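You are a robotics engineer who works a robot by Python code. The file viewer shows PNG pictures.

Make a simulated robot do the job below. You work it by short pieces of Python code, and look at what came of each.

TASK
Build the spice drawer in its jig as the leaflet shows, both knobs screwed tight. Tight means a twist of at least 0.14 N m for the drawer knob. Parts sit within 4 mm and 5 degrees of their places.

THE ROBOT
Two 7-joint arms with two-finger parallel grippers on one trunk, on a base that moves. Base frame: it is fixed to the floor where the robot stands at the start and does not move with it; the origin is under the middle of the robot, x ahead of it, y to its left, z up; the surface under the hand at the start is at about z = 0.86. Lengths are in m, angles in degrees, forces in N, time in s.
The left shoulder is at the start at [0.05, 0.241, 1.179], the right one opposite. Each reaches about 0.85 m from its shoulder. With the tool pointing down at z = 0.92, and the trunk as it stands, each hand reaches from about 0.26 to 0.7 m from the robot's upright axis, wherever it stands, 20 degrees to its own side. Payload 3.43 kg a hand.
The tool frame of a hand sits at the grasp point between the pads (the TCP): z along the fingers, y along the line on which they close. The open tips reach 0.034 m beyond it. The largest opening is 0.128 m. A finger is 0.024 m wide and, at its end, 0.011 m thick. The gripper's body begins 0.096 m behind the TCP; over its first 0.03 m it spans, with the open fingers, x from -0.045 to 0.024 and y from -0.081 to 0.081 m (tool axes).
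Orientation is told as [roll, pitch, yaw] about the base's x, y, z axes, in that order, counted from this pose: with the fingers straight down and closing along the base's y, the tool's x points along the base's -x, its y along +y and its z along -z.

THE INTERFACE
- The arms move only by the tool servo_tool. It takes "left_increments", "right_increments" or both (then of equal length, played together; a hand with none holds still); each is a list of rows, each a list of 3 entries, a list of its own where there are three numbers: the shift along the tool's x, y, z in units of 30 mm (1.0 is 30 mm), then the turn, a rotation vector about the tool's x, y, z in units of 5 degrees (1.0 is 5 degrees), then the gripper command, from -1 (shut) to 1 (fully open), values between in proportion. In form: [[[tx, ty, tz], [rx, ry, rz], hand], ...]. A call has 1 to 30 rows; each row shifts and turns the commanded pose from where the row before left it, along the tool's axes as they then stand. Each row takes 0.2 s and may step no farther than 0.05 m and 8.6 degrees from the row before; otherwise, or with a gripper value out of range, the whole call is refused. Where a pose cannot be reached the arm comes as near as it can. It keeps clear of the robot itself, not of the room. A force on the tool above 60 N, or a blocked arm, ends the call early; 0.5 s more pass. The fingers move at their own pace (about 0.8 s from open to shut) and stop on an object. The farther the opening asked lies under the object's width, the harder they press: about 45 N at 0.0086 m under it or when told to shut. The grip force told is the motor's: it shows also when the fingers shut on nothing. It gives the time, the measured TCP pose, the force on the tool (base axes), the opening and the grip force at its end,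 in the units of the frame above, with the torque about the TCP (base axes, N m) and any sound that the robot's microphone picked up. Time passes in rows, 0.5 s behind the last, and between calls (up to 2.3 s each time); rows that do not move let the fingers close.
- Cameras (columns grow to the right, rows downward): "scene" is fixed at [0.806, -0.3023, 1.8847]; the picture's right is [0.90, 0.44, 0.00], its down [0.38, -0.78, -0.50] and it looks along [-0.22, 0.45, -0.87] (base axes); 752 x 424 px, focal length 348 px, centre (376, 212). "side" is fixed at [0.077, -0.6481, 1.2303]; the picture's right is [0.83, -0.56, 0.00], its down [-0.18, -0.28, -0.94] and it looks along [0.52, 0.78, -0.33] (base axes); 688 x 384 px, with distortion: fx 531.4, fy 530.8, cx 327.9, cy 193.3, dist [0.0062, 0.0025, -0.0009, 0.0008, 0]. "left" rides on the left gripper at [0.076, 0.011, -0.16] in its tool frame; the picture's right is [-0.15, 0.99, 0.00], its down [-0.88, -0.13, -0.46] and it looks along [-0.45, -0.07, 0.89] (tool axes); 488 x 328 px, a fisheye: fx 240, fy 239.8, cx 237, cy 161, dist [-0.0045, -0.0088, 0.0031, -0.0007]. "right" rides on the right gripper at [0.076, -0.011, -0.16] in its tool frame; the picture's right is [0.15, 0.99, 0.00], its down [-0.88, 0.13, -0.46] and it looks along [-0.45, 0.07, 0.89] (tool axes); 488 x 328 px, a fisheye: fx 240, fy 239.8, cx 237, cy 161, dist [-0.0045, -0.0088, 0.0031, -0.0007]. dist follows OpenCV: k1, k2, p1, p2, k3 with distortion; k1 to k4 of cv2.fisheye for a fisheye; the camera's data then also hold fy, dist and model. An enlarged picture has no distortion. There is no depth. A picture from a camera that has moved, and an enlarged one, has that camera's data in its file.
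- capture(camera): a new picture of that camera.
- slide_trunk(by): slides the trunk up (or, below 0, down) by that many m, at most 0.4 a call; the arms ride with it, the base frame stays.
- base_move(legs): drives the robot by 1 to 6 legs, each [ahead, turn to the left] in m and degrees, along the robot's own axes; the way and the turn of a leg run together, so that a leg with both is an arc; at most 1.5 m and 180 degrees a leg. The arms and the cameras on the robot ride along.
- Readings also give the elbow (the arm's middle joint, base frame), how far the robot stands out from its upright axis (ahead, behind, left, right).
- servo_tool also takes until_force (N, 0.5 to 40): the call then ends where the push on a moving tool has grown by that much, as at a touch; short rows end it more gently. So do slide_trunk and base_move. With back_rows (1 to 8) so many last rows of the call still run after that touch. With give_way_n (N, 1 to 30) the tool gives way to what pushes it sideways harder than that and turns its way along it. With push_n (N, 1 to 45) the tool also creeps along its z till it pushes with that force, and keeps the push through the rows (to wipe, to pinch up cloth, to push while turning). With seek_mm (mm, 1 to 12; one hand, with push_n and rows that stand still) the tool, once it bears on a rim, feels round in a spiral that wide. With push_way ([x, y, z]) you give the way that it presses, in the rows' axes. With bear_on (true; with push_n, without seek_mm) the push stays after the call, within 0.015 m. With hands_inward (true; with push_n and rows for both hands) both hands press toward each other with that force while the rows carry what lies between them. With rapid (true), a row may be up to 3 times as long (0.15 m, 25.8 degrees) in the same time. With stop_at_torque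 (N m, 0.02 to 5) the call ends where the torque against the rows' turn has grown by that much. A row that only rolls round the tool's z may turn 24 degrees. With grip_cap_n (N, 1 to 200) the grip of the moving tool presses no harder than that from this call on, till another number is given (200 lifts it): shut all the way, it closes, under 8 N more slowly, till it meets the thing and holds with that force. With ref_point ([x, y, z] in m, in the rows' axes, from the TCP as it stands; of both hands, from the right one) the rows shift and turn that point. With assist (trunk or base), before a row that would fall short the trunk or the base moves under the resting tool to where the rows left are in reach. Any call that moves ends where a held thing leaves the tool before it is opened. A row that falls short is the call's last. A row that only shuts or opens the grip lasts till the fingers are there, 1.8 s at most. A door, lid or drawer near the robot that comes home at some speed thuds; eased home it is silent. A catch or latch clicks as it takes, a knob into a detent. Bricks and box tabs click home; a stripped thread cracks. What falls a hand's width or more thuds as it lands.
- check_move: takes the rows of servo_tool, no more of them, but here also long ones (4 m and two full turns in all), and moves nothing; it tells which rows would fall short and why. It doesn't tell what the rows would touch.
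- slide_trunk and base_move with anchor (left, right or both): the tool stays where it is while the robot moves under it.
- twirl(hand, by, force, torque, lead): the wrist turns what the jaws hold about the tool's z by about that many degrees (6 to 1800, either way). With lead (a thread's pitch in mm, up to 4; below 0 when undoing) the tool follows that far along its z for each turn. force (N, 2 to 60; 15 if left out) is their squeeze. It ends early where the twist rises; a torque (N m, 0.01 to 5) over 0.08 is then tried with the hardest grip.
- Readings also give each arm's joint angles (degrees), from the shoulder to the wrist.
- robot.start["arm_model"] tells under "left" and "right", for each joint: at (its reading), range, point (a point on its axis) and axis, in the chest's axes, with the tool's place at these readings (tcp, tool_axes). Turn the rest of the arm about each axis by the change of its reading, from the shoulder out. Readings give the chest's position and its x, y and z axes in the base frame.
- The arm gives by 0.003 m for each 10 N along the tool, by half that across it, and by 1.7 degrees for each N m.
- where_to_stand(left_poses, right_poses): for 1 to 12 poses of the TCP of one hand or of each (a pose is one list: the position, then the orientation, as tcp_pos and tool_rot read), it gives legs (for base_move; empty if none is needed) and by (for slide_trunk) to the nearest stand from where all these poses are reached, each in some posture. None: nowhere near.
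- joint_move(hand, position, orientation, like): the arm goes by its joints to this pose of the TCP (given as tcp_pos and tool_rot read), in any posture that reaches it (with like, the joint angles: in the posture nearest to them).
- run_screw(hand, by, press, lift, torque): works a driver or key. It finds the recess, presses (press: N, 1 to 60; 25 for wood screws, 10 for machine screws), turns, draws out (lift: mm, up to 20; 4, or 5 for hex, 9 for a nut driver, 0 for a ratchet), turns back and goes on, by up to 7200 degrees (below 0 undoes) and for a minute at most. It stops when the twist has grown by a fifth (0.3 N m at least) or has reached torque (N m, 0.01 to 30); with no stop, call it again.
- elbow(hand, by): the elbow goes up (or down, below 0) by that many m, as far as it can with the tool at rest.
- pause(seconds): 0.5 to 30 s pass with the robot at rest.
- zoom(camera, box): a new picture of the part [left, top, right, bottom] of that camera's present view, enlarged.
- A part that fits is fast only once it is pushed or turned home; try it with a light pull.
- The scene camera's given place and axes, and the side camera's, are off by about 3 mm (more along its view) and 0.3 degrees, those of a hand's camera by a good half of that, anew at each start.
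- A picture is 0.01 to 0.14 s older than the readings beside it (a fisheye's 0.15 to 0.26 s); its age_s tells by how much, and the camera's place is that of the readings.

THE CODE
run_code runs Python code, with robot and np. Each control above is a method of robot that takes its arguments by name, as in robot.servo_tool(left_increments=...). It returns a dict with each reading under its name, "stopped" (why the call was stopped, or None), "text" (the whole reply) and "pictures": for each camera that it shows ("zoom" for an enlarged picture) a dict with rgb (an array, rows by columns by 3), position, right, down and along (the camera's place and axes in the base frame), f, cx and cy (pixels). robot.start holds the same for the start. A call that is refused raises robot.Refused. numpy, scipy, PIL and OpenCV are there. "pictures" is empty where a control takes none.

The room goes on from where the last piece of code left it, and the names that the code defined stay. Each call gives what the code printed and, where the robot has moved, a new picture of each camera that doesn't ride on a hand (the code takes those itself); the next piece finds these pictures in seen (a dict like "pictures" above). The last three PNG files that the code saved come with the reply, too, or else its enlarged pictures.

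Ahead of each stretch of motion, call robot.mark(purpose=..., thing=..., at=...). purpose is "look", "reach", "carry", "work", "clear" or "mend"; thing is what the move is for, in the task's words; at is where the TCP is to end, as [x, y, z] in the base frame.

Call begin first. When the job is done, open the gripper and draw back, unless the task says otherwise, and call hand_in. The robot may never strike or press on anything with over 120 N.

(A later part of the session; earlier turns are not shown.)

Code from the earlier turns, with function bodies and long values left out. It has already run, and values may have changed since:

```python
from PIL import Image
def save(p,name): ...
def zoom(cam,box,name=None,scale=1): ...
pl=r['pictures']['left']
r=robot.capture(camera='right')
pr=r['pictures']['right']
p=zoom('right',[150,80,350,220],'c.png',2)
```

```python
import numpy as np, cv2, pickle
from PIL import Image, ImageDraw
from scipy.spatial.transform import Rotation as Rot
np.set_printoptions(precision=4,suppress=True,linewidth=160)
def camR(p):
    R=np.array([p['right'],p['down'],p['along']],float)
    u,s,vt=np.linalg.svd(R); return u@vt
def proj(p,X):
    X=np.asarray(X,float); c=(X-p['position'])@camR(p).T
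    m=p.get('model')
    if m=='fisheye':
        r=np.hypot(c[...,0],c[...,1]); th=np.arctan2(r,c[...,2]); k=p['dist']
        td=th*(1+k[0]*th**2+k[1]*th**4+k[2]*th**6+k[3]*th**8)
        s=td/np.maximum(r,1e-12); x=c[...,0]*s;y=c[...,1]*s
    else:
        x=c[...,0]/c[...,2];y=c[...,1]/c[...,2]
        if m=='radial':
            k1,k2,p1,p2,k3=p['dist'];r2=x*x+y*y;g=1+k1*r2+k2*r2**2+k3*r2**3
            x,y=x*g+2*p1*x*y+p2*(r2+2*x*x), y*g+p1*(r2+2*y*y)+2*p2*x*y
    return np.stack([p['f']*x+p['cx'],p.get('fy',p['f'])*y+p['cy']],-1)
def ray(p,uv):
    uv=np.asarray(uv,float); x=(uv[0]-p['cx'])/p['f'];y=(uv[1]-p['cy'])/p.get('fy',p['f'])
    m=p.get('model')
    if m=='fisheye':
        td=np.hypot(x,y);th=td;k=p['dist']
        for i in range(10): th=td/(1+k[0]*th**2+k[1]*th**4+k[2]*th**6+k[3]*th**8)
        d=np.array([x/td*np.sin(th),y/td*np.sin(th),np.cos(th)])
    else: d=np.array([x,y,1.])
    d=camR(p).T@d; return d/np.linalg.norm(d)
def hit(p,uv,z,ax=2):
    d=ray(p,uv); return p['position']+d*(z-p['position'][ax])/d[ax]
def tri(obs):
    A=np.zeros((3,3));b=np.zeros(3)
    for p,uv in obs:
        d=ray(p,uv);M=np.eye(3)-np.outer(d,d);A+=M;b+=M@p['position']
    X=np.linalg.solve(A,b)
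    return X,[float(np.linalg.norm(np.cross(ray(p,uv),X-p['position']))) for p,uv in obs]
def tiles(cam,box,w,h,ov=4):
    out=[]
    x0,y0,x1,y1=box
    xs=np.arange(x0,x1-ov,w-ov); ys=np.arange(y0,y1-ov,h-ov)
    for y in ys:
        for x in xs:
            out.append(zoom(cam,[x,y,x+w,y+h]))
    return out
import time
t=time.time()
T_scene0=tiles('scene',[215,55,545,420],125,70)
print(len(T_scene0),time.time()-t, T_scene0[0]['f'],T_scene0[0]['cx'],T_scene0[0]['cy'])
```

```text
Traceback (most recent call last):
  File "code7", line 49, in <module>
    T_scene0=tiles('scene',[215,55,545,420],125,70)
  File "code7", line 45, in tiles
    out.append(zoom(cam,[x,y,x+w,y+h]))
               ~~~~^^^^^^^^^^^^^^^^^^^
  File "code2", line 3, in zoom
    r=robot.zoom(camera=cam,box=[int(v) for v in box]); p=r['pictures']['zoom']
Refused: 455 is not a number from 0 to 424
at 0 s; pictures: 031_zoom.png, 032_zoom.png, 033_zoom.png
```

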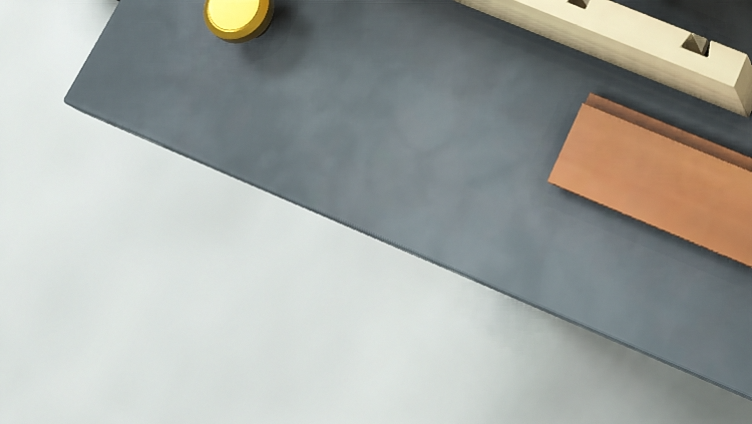

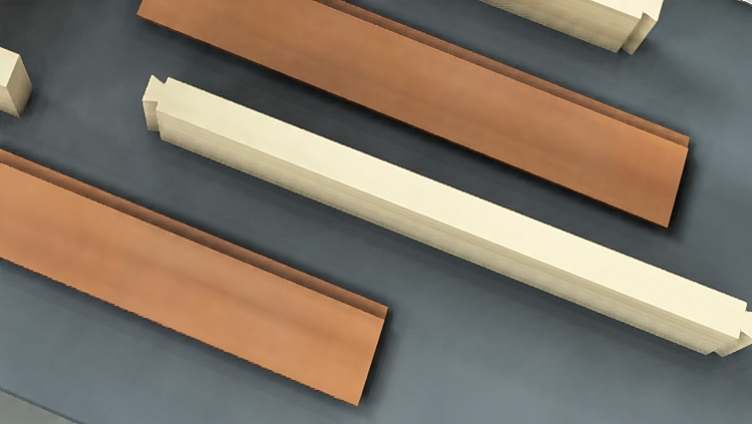

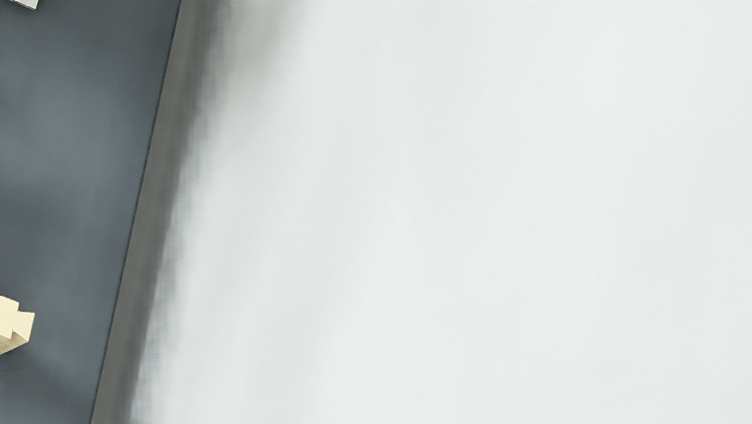

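```python
SZ={'scene':(752,424),'side':(688,384),'left':(488,328),'right':(488,328)}
def mosaic(cam,box,k=6):
    W,H=SZ[cam]
    if cam in('left','right'): w=h=int(488/k/1.15)
    else: w=int(W/k);h=int(H/k)
    x0,y0,x1,y1=[int(v) for v in box]
    x0=max(0,x0);y0=max(0,y0);x1=min(W,x1);y1=min(H,y1)
    nx=max(1,int(np.ceil((x1-x0-4)/(w-4))));ny=max(1,int(np.ceil((y1-y0-4)/(h-4))))
    xs=np.linspace(x0,x1-w,nx) if nx>1 else [np.clip((x0+x1-w)/2,0,W-w)]
    ys=np.linspace(y0,y1-h,ny) if ny>1 else [np.clip((y0+y1-h)/2,0,H-h)]
    T=[zoom(cam,[round(x),round(y),round(x)+w,round(y)+h]) for y in ys for x in xs]
    f={'scene':348.2,'side':531.4,'left':240,'right':240}[cam]*k
    ext=np.array([[(0-t['cx'])/t['f'],(0-t['cy'])/t['f'],(t['rgb'].shape[1]-1-t['cx'])/t['f'],(t['rgb'].shape[0]-1-t['cy'])/t['f']] for t in T])
    a0,b0,a1,b1=ext[:,0].min(),ext[:,1].min(),ext[:,2].max(),ext[:,3].max()
    cx=-a0*f;cy=-b0*f;Wm=int((a1-a0)*f)+1;Hm=int((b1-b0)*f)+1
    acc=np.zeros((Hm,Wm,3),np.float32);ws=np.zeros((Hm,Wm),np.float32)
    for t in T:
        s=f/t['f'];M=np.array([[s,0,cx-s*t['cx']],[0,s,cy-s*t['cy']]])
        hh,ww=t['rgb'].shape[:2]
        wt=np.minimum.outer(np.minimum(np.arange(hh),np.arange(hh)[::-1]),np.minimum(np.arange(ww),np.arange(ww)[::-1])).astype(np.float32)**2
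        wi=cv2.warpAffine(wt,M,(Wm,Hm));im=cv2.warpAffine(t['rgb'],M,(Wm,Hm),flags=cv2.INTER_CUBIC,borderMode=cv2.BORDER_REPLICATE)
        acc+=im*wi[...,None];ws+=wi
    rgb=(acc/np.maximum(ws,1e-6)[...,None]).clip(0,255).astype(np.uint8)
    t=T[0]
    return dict(rgb=rgb,position=t['position'],right=t['right'],down=t['down'],along=t['along'],f=f,cx=cx,cy=cy,cam=cam,T=T)
t=time.time()
M0={}
M0['scene']=mosaic('scene',[215,55,545,424])
M0['side']=mosaic('side',[55,100,660,384])
M0['left']=mosaic('left',[40,0,440,235],4)
M0['right']=mosaic('right',[100,55,470,230],4)
print(time.time()-t)
for k,m in M0.items(): print(k,m['rgb'].shape,m['f'],m['cx'],m['cy'],len(m['T']),[ (t['f'],t['cx'],t['cy']) for t in m['T'][:3]], np.ptp([t['along'] for t in m['T']],axis=0))
def ortho(p,z,box,res=0.0005,name=None,grid=0.05,pts=None):
    # up = +x, left = +y
    x0,x1,y0,y1=box
    xs=np.arange(x1,x0,-res);ys=np.arange(y1,y0,-res)
    X,Y=np.meshgrid(xs,ys,indexing='ij')
    uv=proj(p,np.stack([X,Y,np.full_like(X,z)],-1)).astype(np.float32)
    im=cv2.remap(p['rgb'],uv[...,0],uv[...,1],cv2.INTER_CUBIC)
    if name:
        I=Image.fromarray(im);d=ImageDraw.Draw(I)
        if grid:
            for x in np.arange(np.ceil(x0/grid)*grid,x1,grid):
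                v=(x1-x)/res;d.line([(0,v),(12,v)],fill=(255,255,0));d.text((14,v-5),'%.3f'%x,fill=(255,255,0))
                for y in np.arange(np.ceil(y0/grid)*grid,y1,grid):
                    u=(y1-y)/res;d.line([(u-3,v),(u+3,v)],fill=(0,255,255));d.line([(u,v-3),(u,v+3)],fill=(0,255,255))
            for y in np.arange(np.ceil(y0/grid)*grid,y1,grid):
                u=(y1-y)/res;d.line([(u,0),(u,12)],fill=(255,255,0));d.text((u+2,12),'%.3f'%y,fill=(255,255,0))
        I.save(name)
    return im
ortho(M0['scene'],0.86,[0.2,0.95,-0.45,0.85],0.0008,'a.png');
Image.fromarray(M0['left']['rgb']).resize((1400,int(1400*M0['left']['rgb'].shape[0]/M0['left']['rgb'].shape[1]))).save('b.png')
```

```text
104.27201843261719
scene (2215, 1979, 3) 2089.2 966.0106549551268 943.471071223983 18 [(2094.8, 968.6, 946.0), (2094.8, 348.9, 946.0), (2094.8, -264.7, 946.0)] [0. 0. 0.]
side (1705, 3631, 3) 3188.3999999999996 1641.1030368078789 560.1188837679146 30 [(3167.8, 1630.2, 556.0), (3167.8, 1046.9, 556.5), (3172.0, 462.9, 557.2)] [0. 0. 0.]
left (1713, 2833, 3) 960 1373.0115424973767 1219.4306049822064 12 [(476.5, 681.5, 581.2), (773.6, 436.0, 668.5), (763.1, 28.6, 666.1)] [0. 0. 0.]
right (1495, 2312, 3) 960 672.5842696629214 912.2761795166858 8 [(854.4, 598.6, 475.7), (1007.9, 224.8, 487.8), (825.2, -135.6, 471.8)] [0. 0. 0.]
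at 0 s; pictures: a.png, b.png
```

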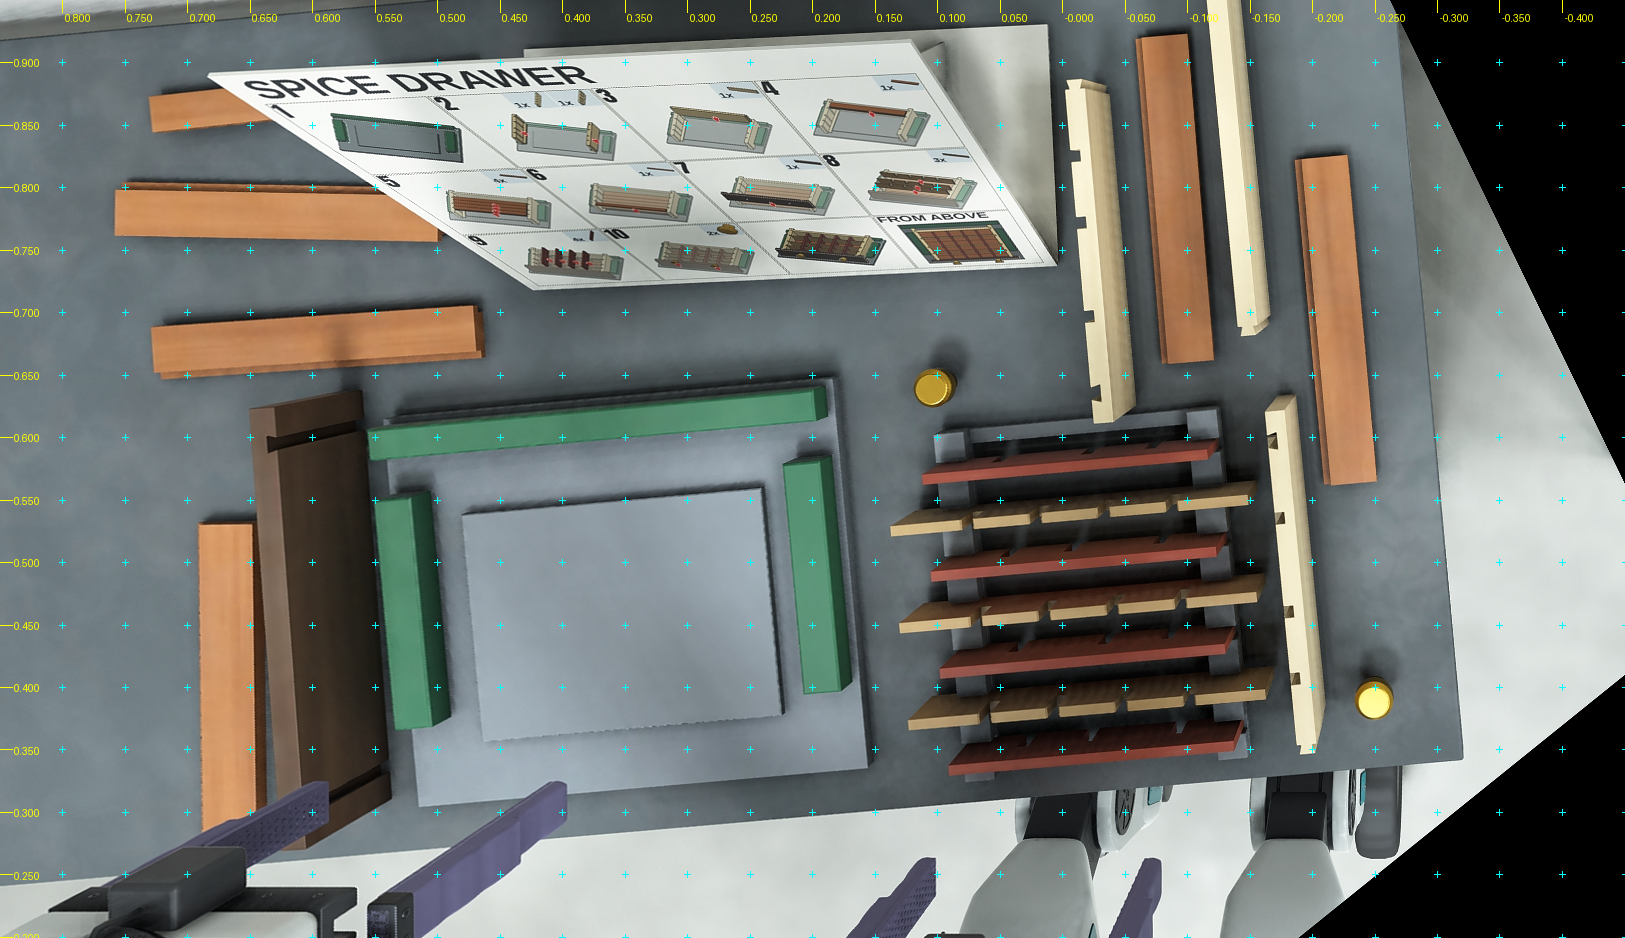

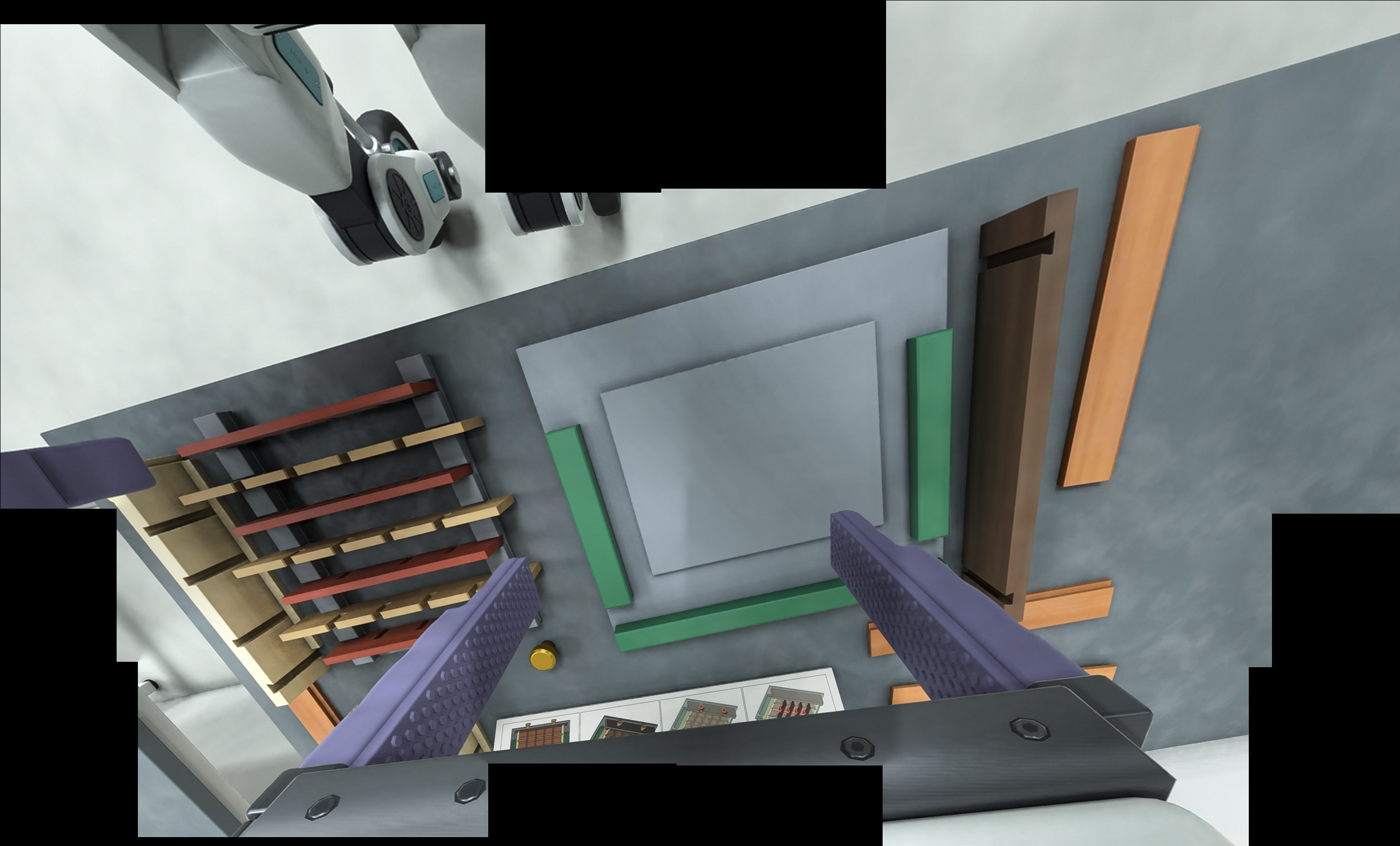

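```python
def crop(p,box,name=None,scale=1.0,step=50,segs=None,pts=None):
    x0,y0,x1,y1=[int(v) for v in box]
    I=Image.fromarray(p['rgb']).crop((x0,y0,x1,y1)); I=I.resize((int((x1-x0)*scale),int((y1-y0)*scale)),Image.BICUBIC)
    d=ImageDraw.Draw(I)
    f=lambda u,v:((u-x0+.5)*scale-.5,(v-y0+.5)*scale-.5)
    if step:
        for u in range((x0//step+1)*step,x1,step):
            a=f(u,0)[0]; d.line([(a,0),(a,6)],fill=(255,255,0)); d.text((a+2,6),str(u),fill=(255,255,0))
        for v in range((y0//step+1)*step,y1,step):
            a=f(0,v)[1]; d.line([(0,a),(6,a)],fill=(255,255,0)); d.text((8,a-5),str(v),fill=(255,255,0))
    if segs is not None:
        for a,b in segs:
            d.line([f(*proj(p,a)),f(*proj(p,b))],fill=(255,0,255))
    if pts is not None:
        for X in pts:
            u,v=f(*proj(p,X)); d.point((u,v),fill=(255,0,255))
    if name: I.save(name)
    return I
def bbox(p,Xs,m=20):
    uv=proj(p,np.array(Xs)); return [*(uv.min(0)-m),*(uv.max(0)+m)]
J=[[0.28,0.13,0.86],[0.67,0.13,0.86],[0.67,0.6,0.86],[0.28,0.6,0.86],[0.67,0.6,0.93]]
for c,n in zip(['scene','side','left'],'abc'):
    b=[int(v) for v in bbox(M0[c],J,0)]; print(c,b)
    crop(M0[c],b,n+'.png',1.0 if c!='scene' else 1.5,100)
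```

```text
scene [469, 359, 1416, 1170]
side [256, 167, 1826, 927]
left [928, 348, 2113, 1341]
at 0 s; pictures: a.png, b.png, c.png
```

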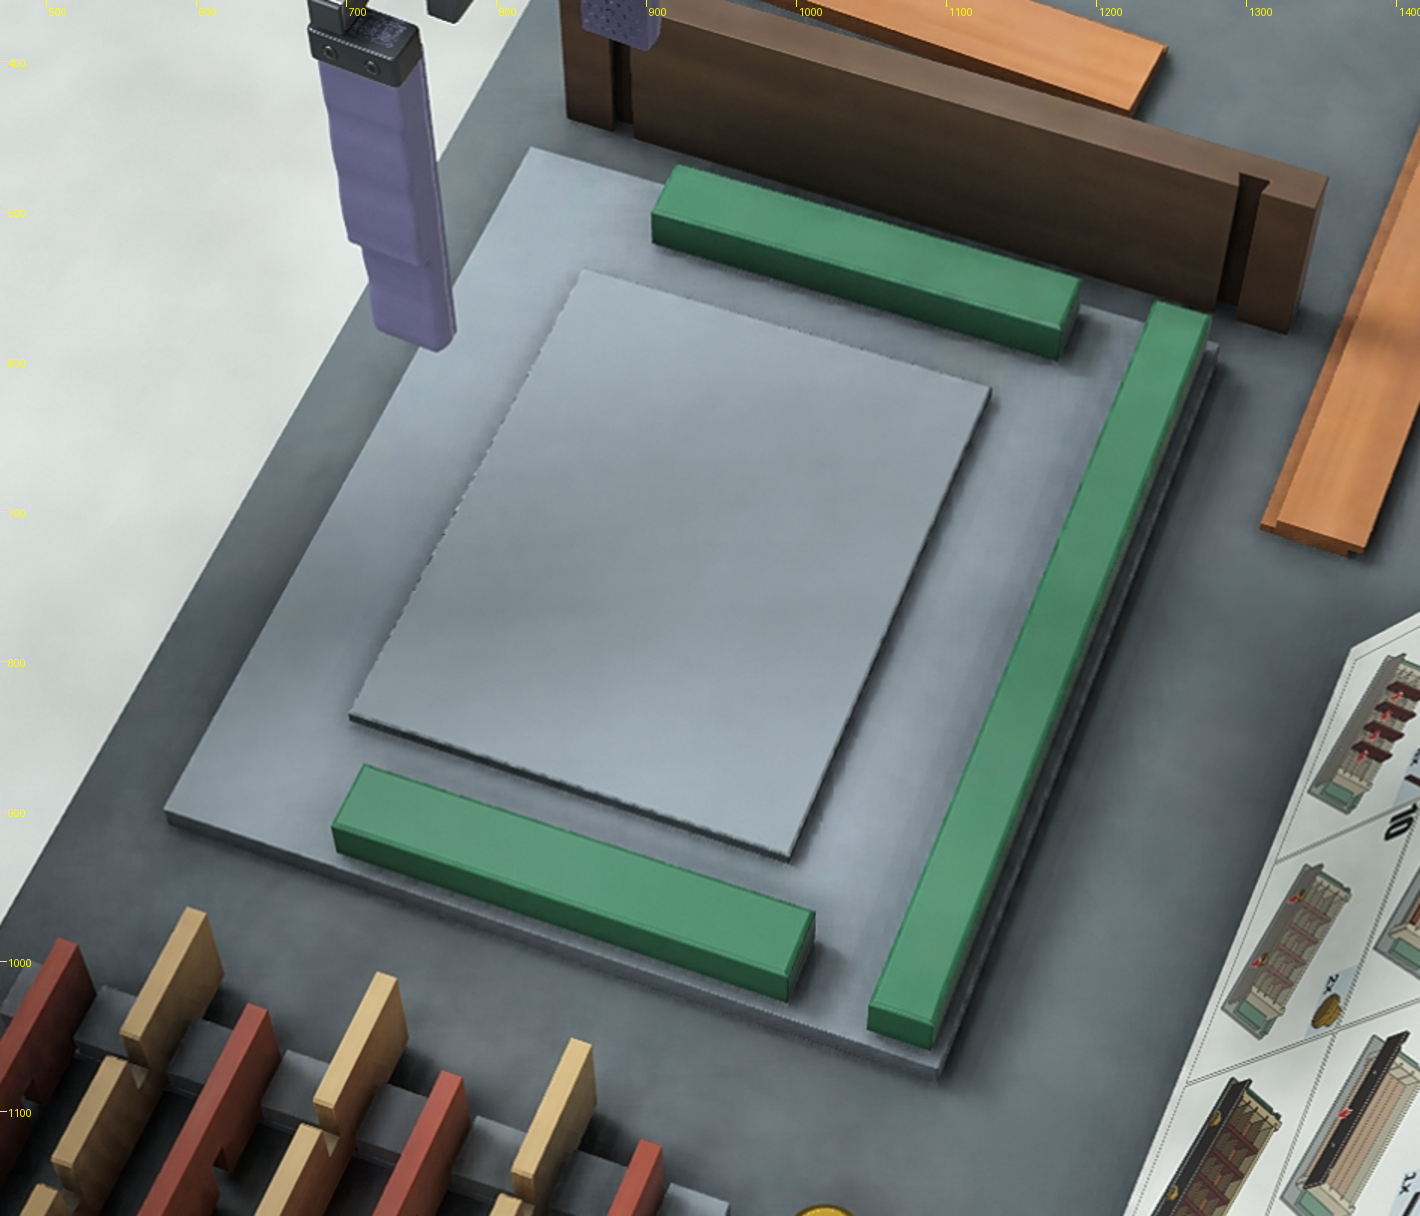

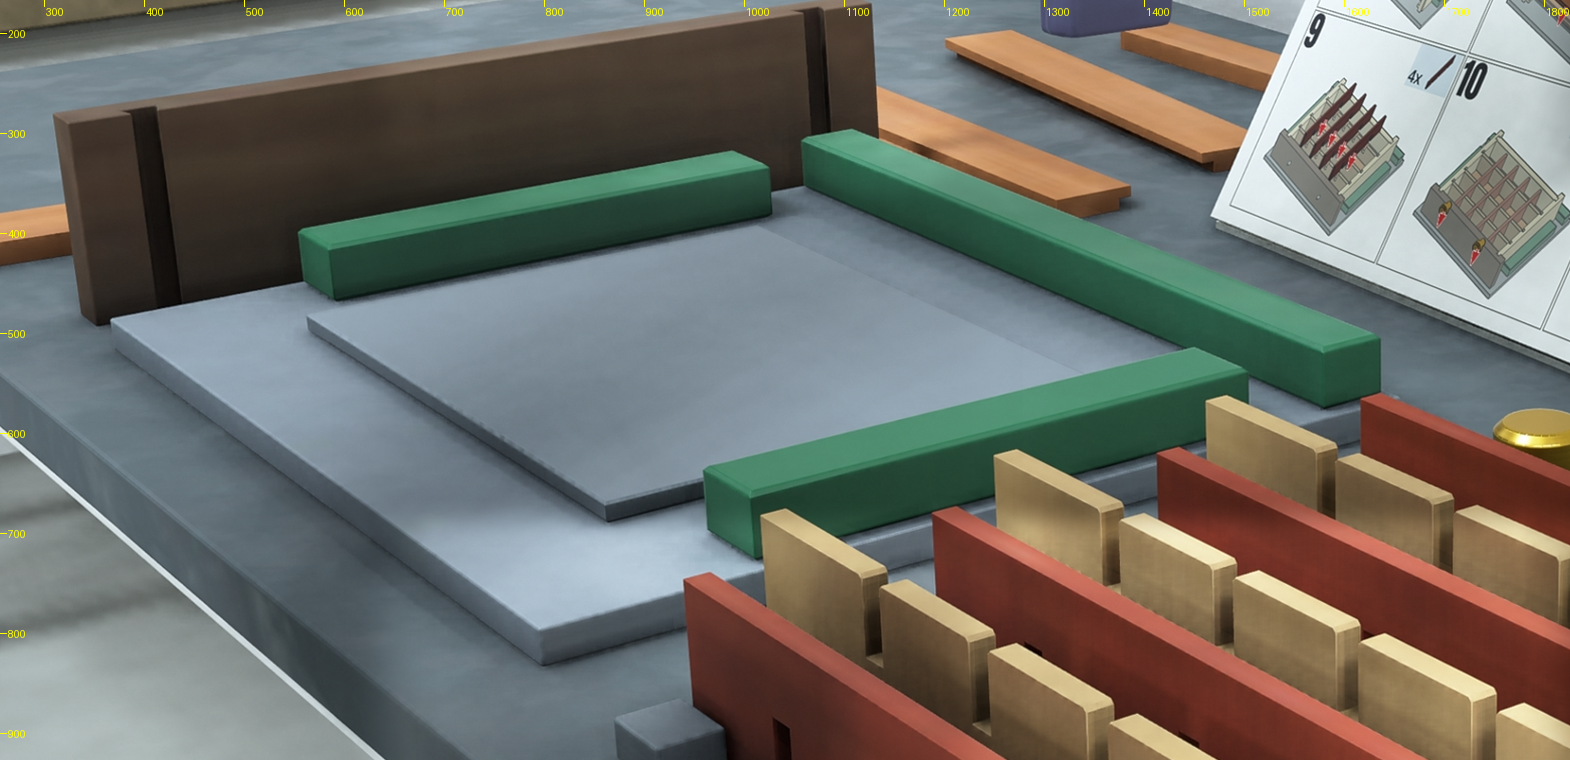

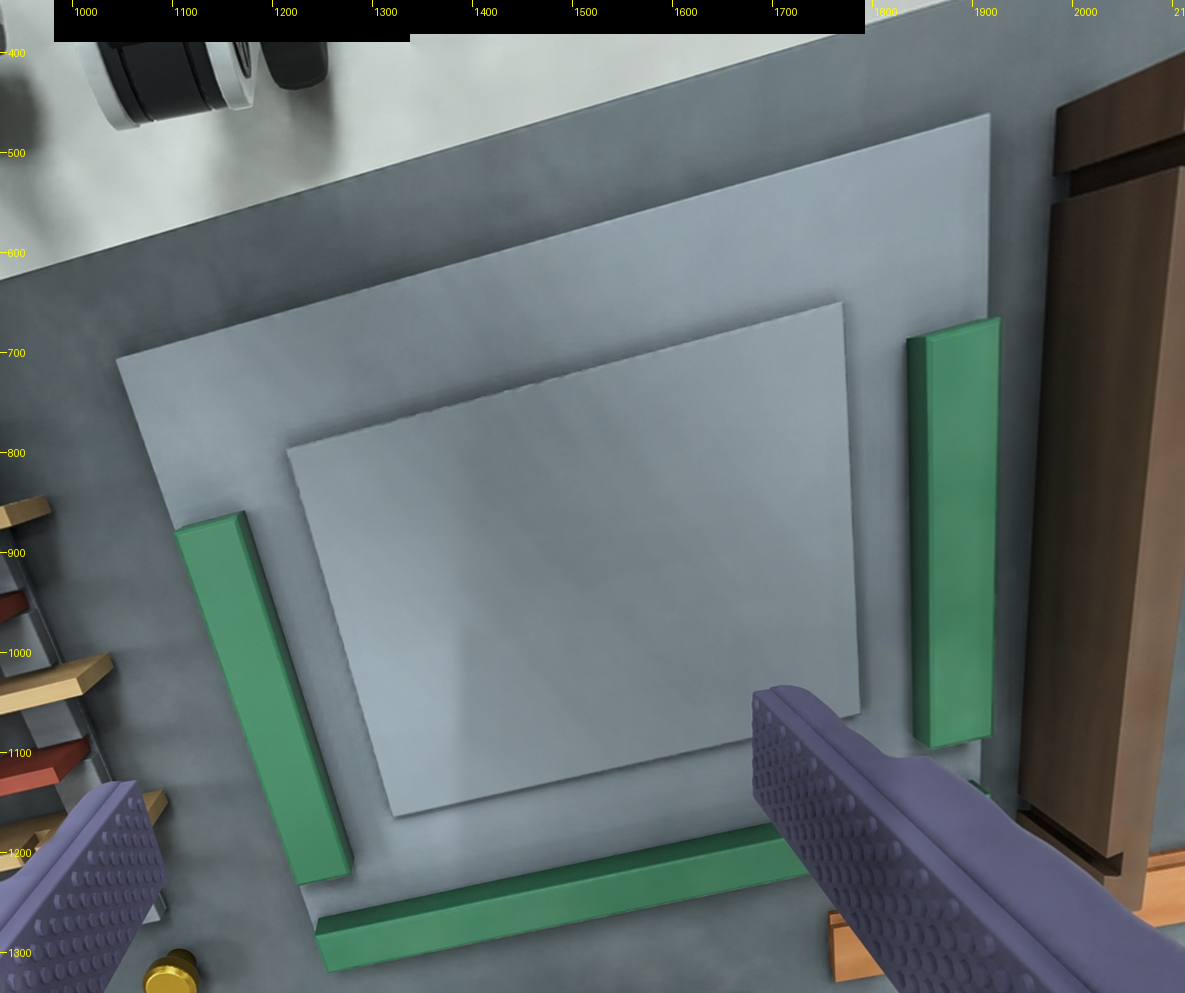

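```python
S=lambda u,v:(M0['scene'],(469+u/1.5,359+v/1.5))
D=lambda u,v:(M0['side'],(256+u,167+v))
L=lambda u,v:(M0['left'],(928+u,348+v))
P={'plate FL':[S(532,148),D(111,320),L(990,113)],
'plate FR':[S(164,809),D(543,630),L(116,359)],
'plate FR bot':[S(167,823),D(544,665)],
'plat FL':[S(583,269),D(307,317),L(842,302)],
'plat FR':[S(349,715),D(607,503),L(287,450)],
'plat BR':[S(790,856),L(394,816)],
'plat BL':[S(991,387),L(860,712)],
'fenceL F in top':[S(652,213),D(330,250),L(926,337)],
'fenceL F in bot':[S(652,243),D(335,300),L(907,339)],
'fenceL B in top':[S(1061,330),D(769,168),L(930,748)],
'fenceR F in top':[S(365,765),D(703,470),L(245,511)],
'fenceR F out top':[S(331,826),D(751,497),L(174,532)],
'fenceR B out top':[S(789,977),D(1248,372),L(299,884)],
'fenceB R in top':[S(868,1004),D(1323,352),L(316,937)],
'fenceB R out top':[S(934,1024),D(1380,338),L(329,972)],
'fenceB L in top':[S(1153,302),D(802,141)],
}
for k,o in P.items():
    X,e=tri(o);print(k,X,np.round(np.array(e)*1000,1))
```

```text
plate FL [0.3053 0.52   0.8677] [9.2 4.4 5.8]
plate FR [0.3374 0.16   0.8678] [6.8 5.1 3.6]
plate FR bot [0.3368 0.1542 0.8616] [5. 5.]
plat FL [0.3604 0.4638 0.8742] [8.7 4.4 5.6]
plat FR [0.3822 0.2255 0.8745] [7.9 5.7 4.3]
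plat BR [0.5644 0.2426 0.8653] [4.4 4.4]
plat BL [0.5417 0.4839 0.8651] [6. 6.]
fenceL F in top [0.3784 0.4925 0.889 ] [8.8 4.2 5.6]
fenceL F in bot [0.3782 0.4928 0.8699] [8.9 4.1 5.9]
fenceL B in top [0.5576 0.5087 0.8896] [8.5 3.8 5.6]
fenceR F in top [0.4039 0.203  0.887 ] [8.5 5.9 4.9]
fenceR F out top [0.4068 0.1716 0.8891] [7.  5.5 3.8]
fenceR B out top [0.5871 0.1888 0.8889] [7.2 5.1 3.9]
fenceB R in top [0.6182 0.1912 0.89  ] [7.5 5.  4.7]
fenceB R out top [0.6423 0.1939 0.8896] [7.1 4.8 4. ]
fenceB L in top [0.5841 0.5309 0.8918] [5.5 5.5]
at 0 s; pictures: none, as the robot has not moved
```

```python
zoom('scene',[20,60,340,340],'a.png',2)
zoom('side',[0,130,400,384],'b.png',2)
zoom('right',[100,0,400,100],'c.png',2)
```

```text
at 0 s; pictures: a.png, b.png, c.png
```

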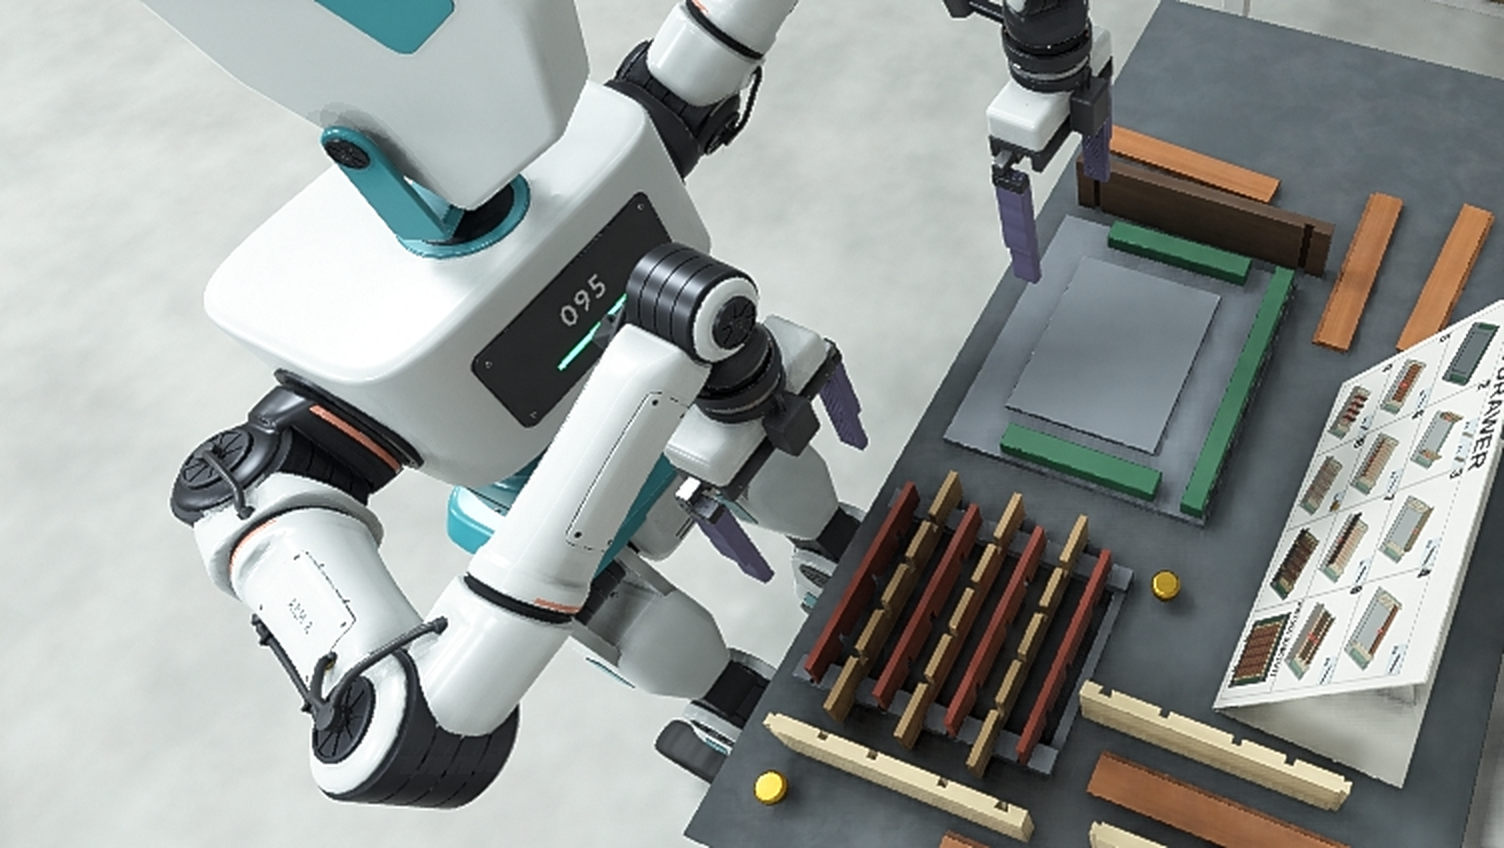

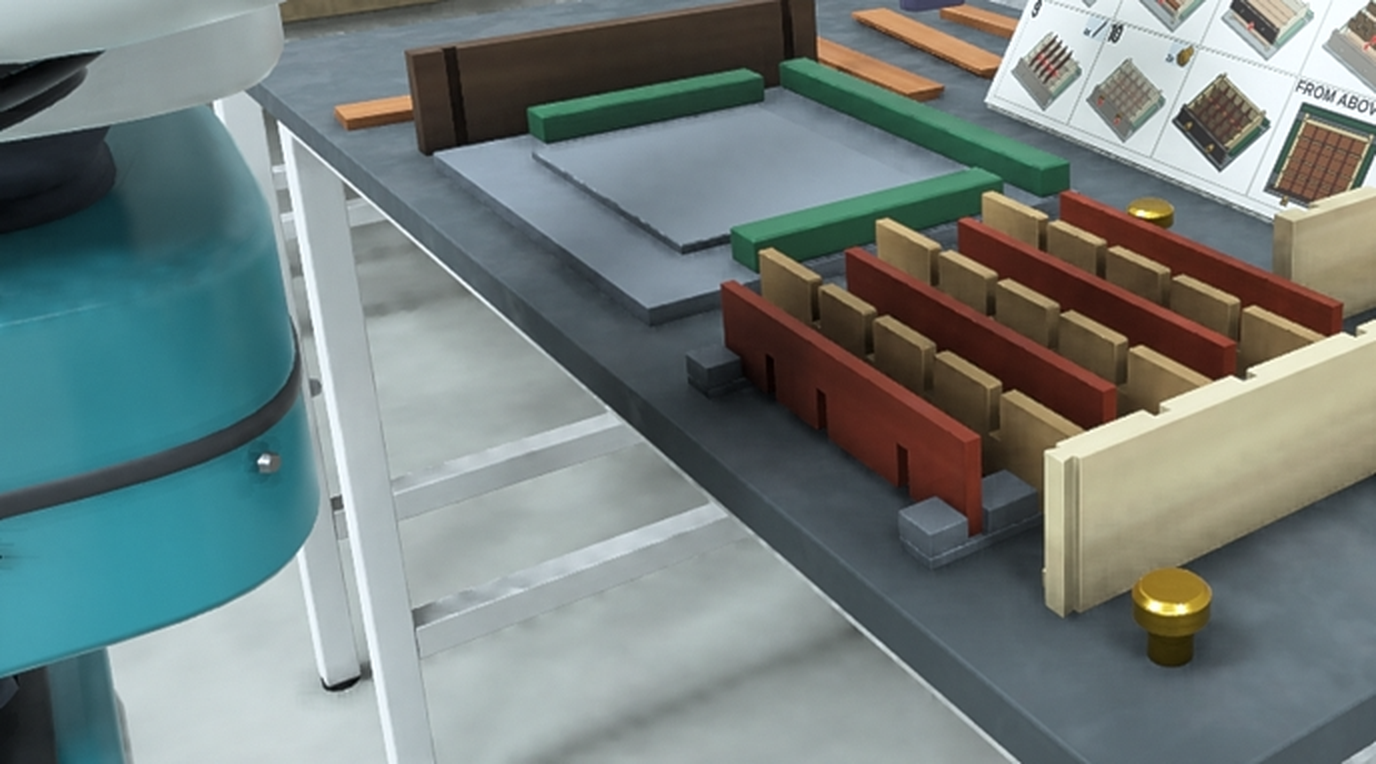

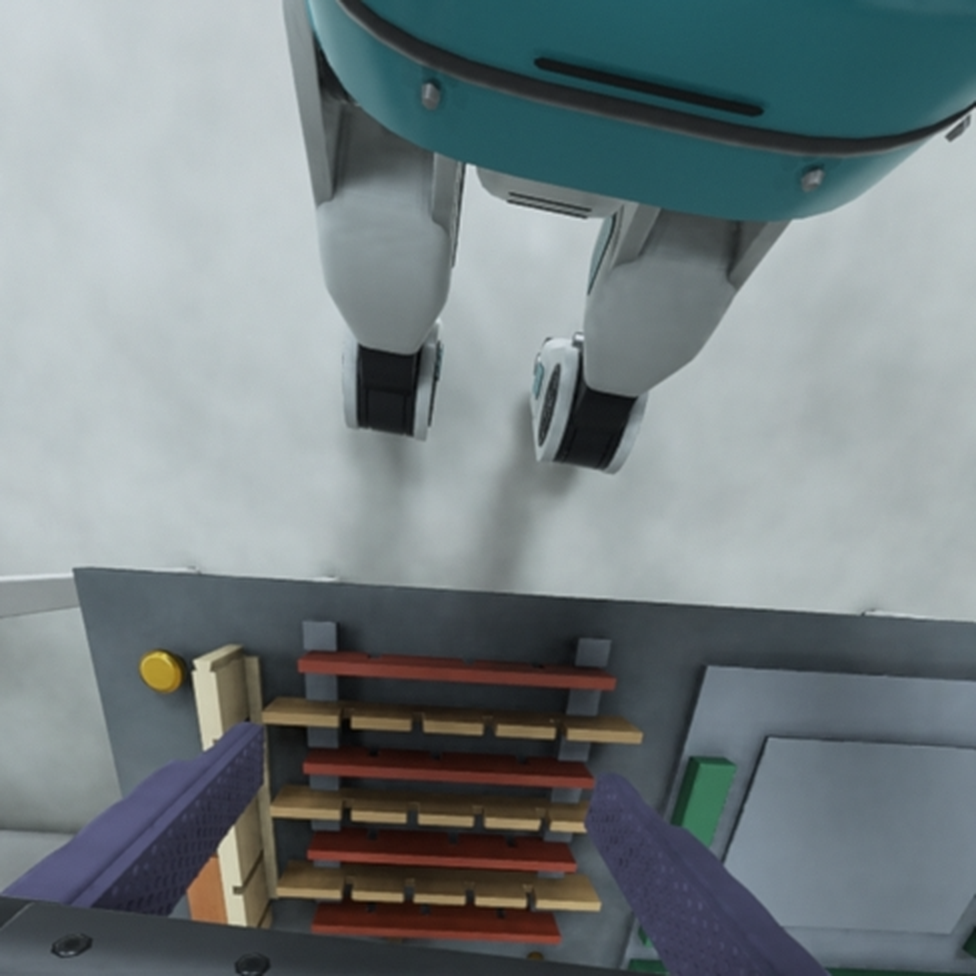

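```python
R0=np.diag([-1.,1,-1])
def toolR(rpy): return Rot.from_euler('xyz',rpy,degrees=True).as_matrix()@R0
def rpy_of(R): return Rot.from_matrix(R@R0.T).as_euler('xyz',degrees=True)
def tool(st,h): return np.array(st[h+'_tcp_pos'],float),toolR(st[h+'_tool_rot'])
def boxsegs(lo,hi):
    c=np.array([[x,y,z] for x in(lo[0],hi[0]) for y in(lo[1],hi[1]) for z in(lo[2],hi[2])])
    return [(c[i],c[j]) for i in range(8) for j in range(i) if bin(i^j).count('1')==1]
def fingersegs(st,h):
    p,R=tool(st,h);w=st[h+'_grip_width'];o=[]
    for lo,hi in(((-.012,w/2,0),(.012,w/2+.011,.034)),((-.012,-w/2-.011,0),(.012,-w/2,.034))):
        o+=[(p+R@a,p+R@b) for a,b in boxsegs(lo,hi)]
    return o
st0=robot.start
def sheet(ims,name,cols):
    w=max(i.width for i in ims);h=max(i.height for i in ims);rows=(len(ims)+cols-1)//cols
    I=Image.new('RGB',(w*cols,h*rows))
    for k,i in enumerate(ims): I.paste(i,((k%cols)*w,(k//cols)*h))
    I.save(name)
ims=[];FB=[]
for c,h in[('scene','left'),('scene','right'),('side','right'),('left','left'),('right','right'),('left','right'),('right','left')]:
    p,R=tool(st0,h)
    for s in(1,-1):
        X=p+R@[0,s*.069,.025];uv=proj(M0[c],X);hw=75 if c!='side' else 125
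        if 0<uv[0]<M0[c]['rgb'].shape[1] and -50<uv[1]<M0[c]['rgb'].shape[0]:
            b=[int(uv[0])-hw,int(uv[1])-hw,int(uv[0])+hw,int(uv[1])+hw]
            ims.append(crop(M0[c],b,None,375/2/hw,50,fingersegs(st0,h)));FB.append((c,h,s,b));print(len(ims)-1,c,h,s,b)
sheet(ims,'a.png',4)
```

```text
0 scene left 1 [810, 273, 960, 423]
1 scene left -1 [673, 471, 823, 621]
2 scene right 1 [327, 800, 477, 950]
3 scene right -1 [140, 1056, 290, 1206]
4 side right 1 [941, -77, 1191, 173]
5 side right -1 [1237, 29, 1487, 279]
6 left left 1 [1625, 1020, 1775, 1170]
7 left left -1 [972, 1110, 1122, 1260]
8 right right 1 [922, 805, 1072, 955]
9 right right -1 [263, 715, 413, 865]
10 left right 1 [160, 860, 310, 1010]
11 right left -1 [1782, 1333, 1932, 1483]
at 0 s; pictures: a.png
```

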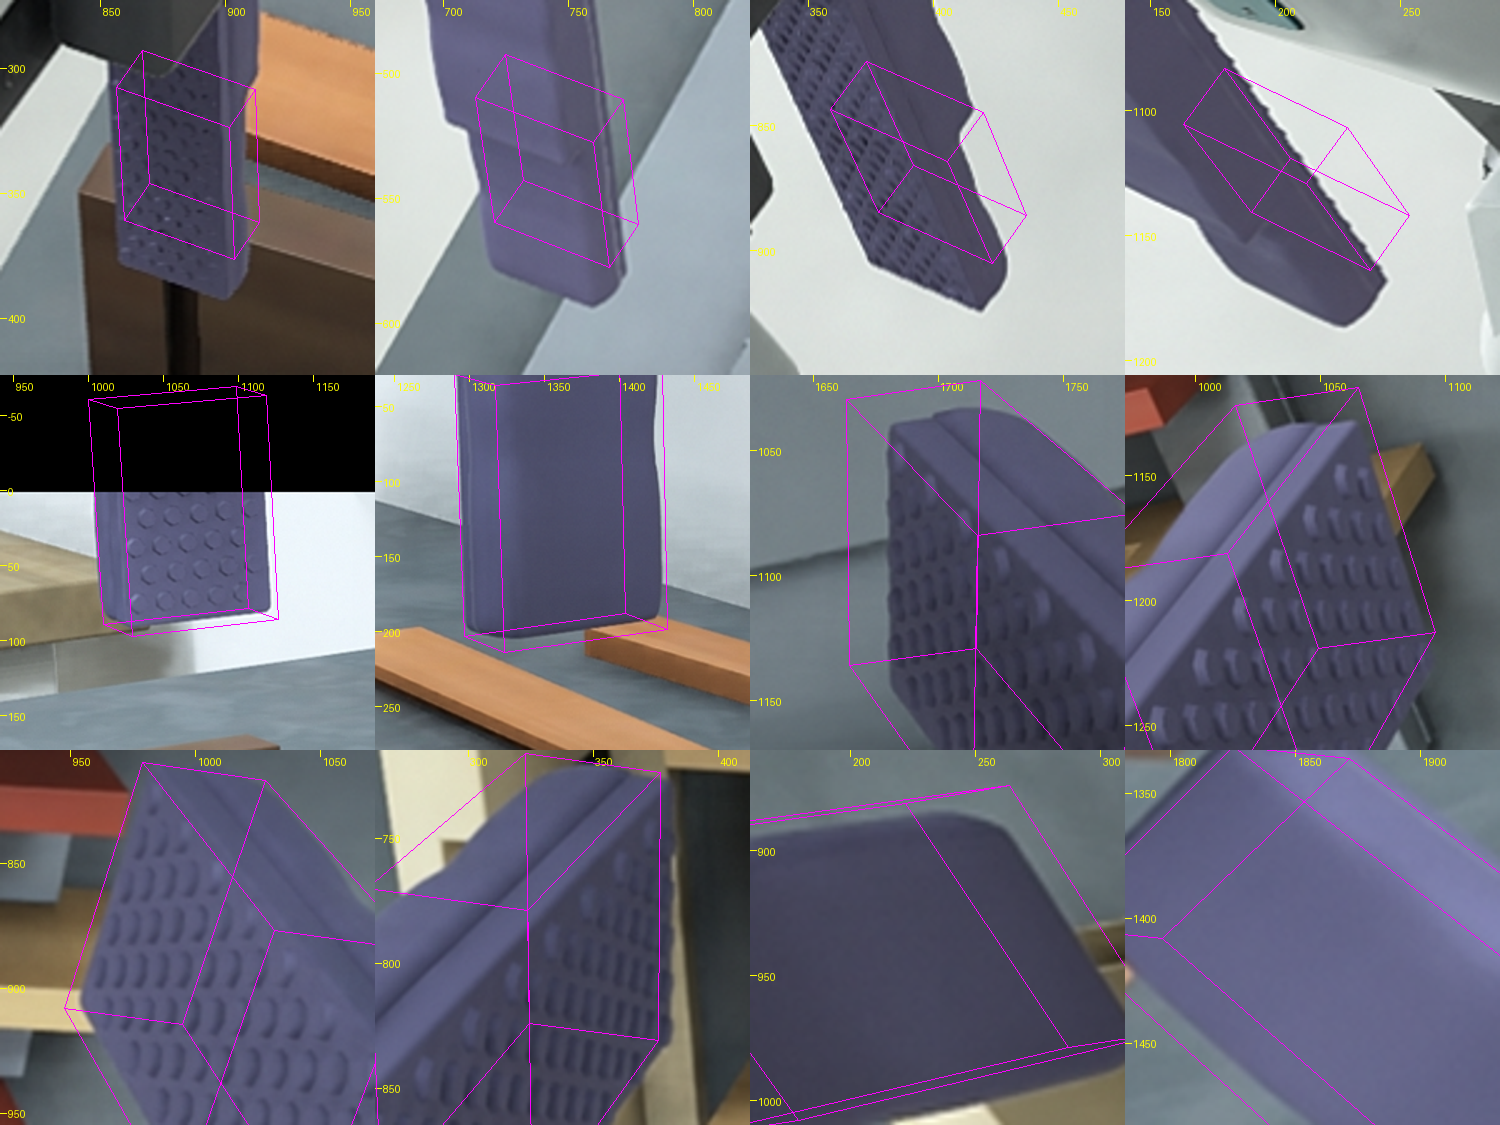

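```python
J=[[0.31,-0.28,0.86],[0.66,-0.25,0.86],[0.66,0.16,0.93],[0.31,0.16,0.93],[0.31,-0.28,0.93]]
BB={}
for c,n,s in zip(['scene','side','right'],'abc',[1.5,1.0,1.5]):
    b=[int(v) for v in bbox(M0[c],J,0)]; print(c,b);BB[c]=(b,s)
    crop(M0[c],b,n+'.png',s,100)
```

```text
scene [2, 808, 1104, 1859]
side [689, 413, 2775, 1781]
right [-29, 359, 1274, 1281]
at 0 s; pictures: a.png, c.png
```

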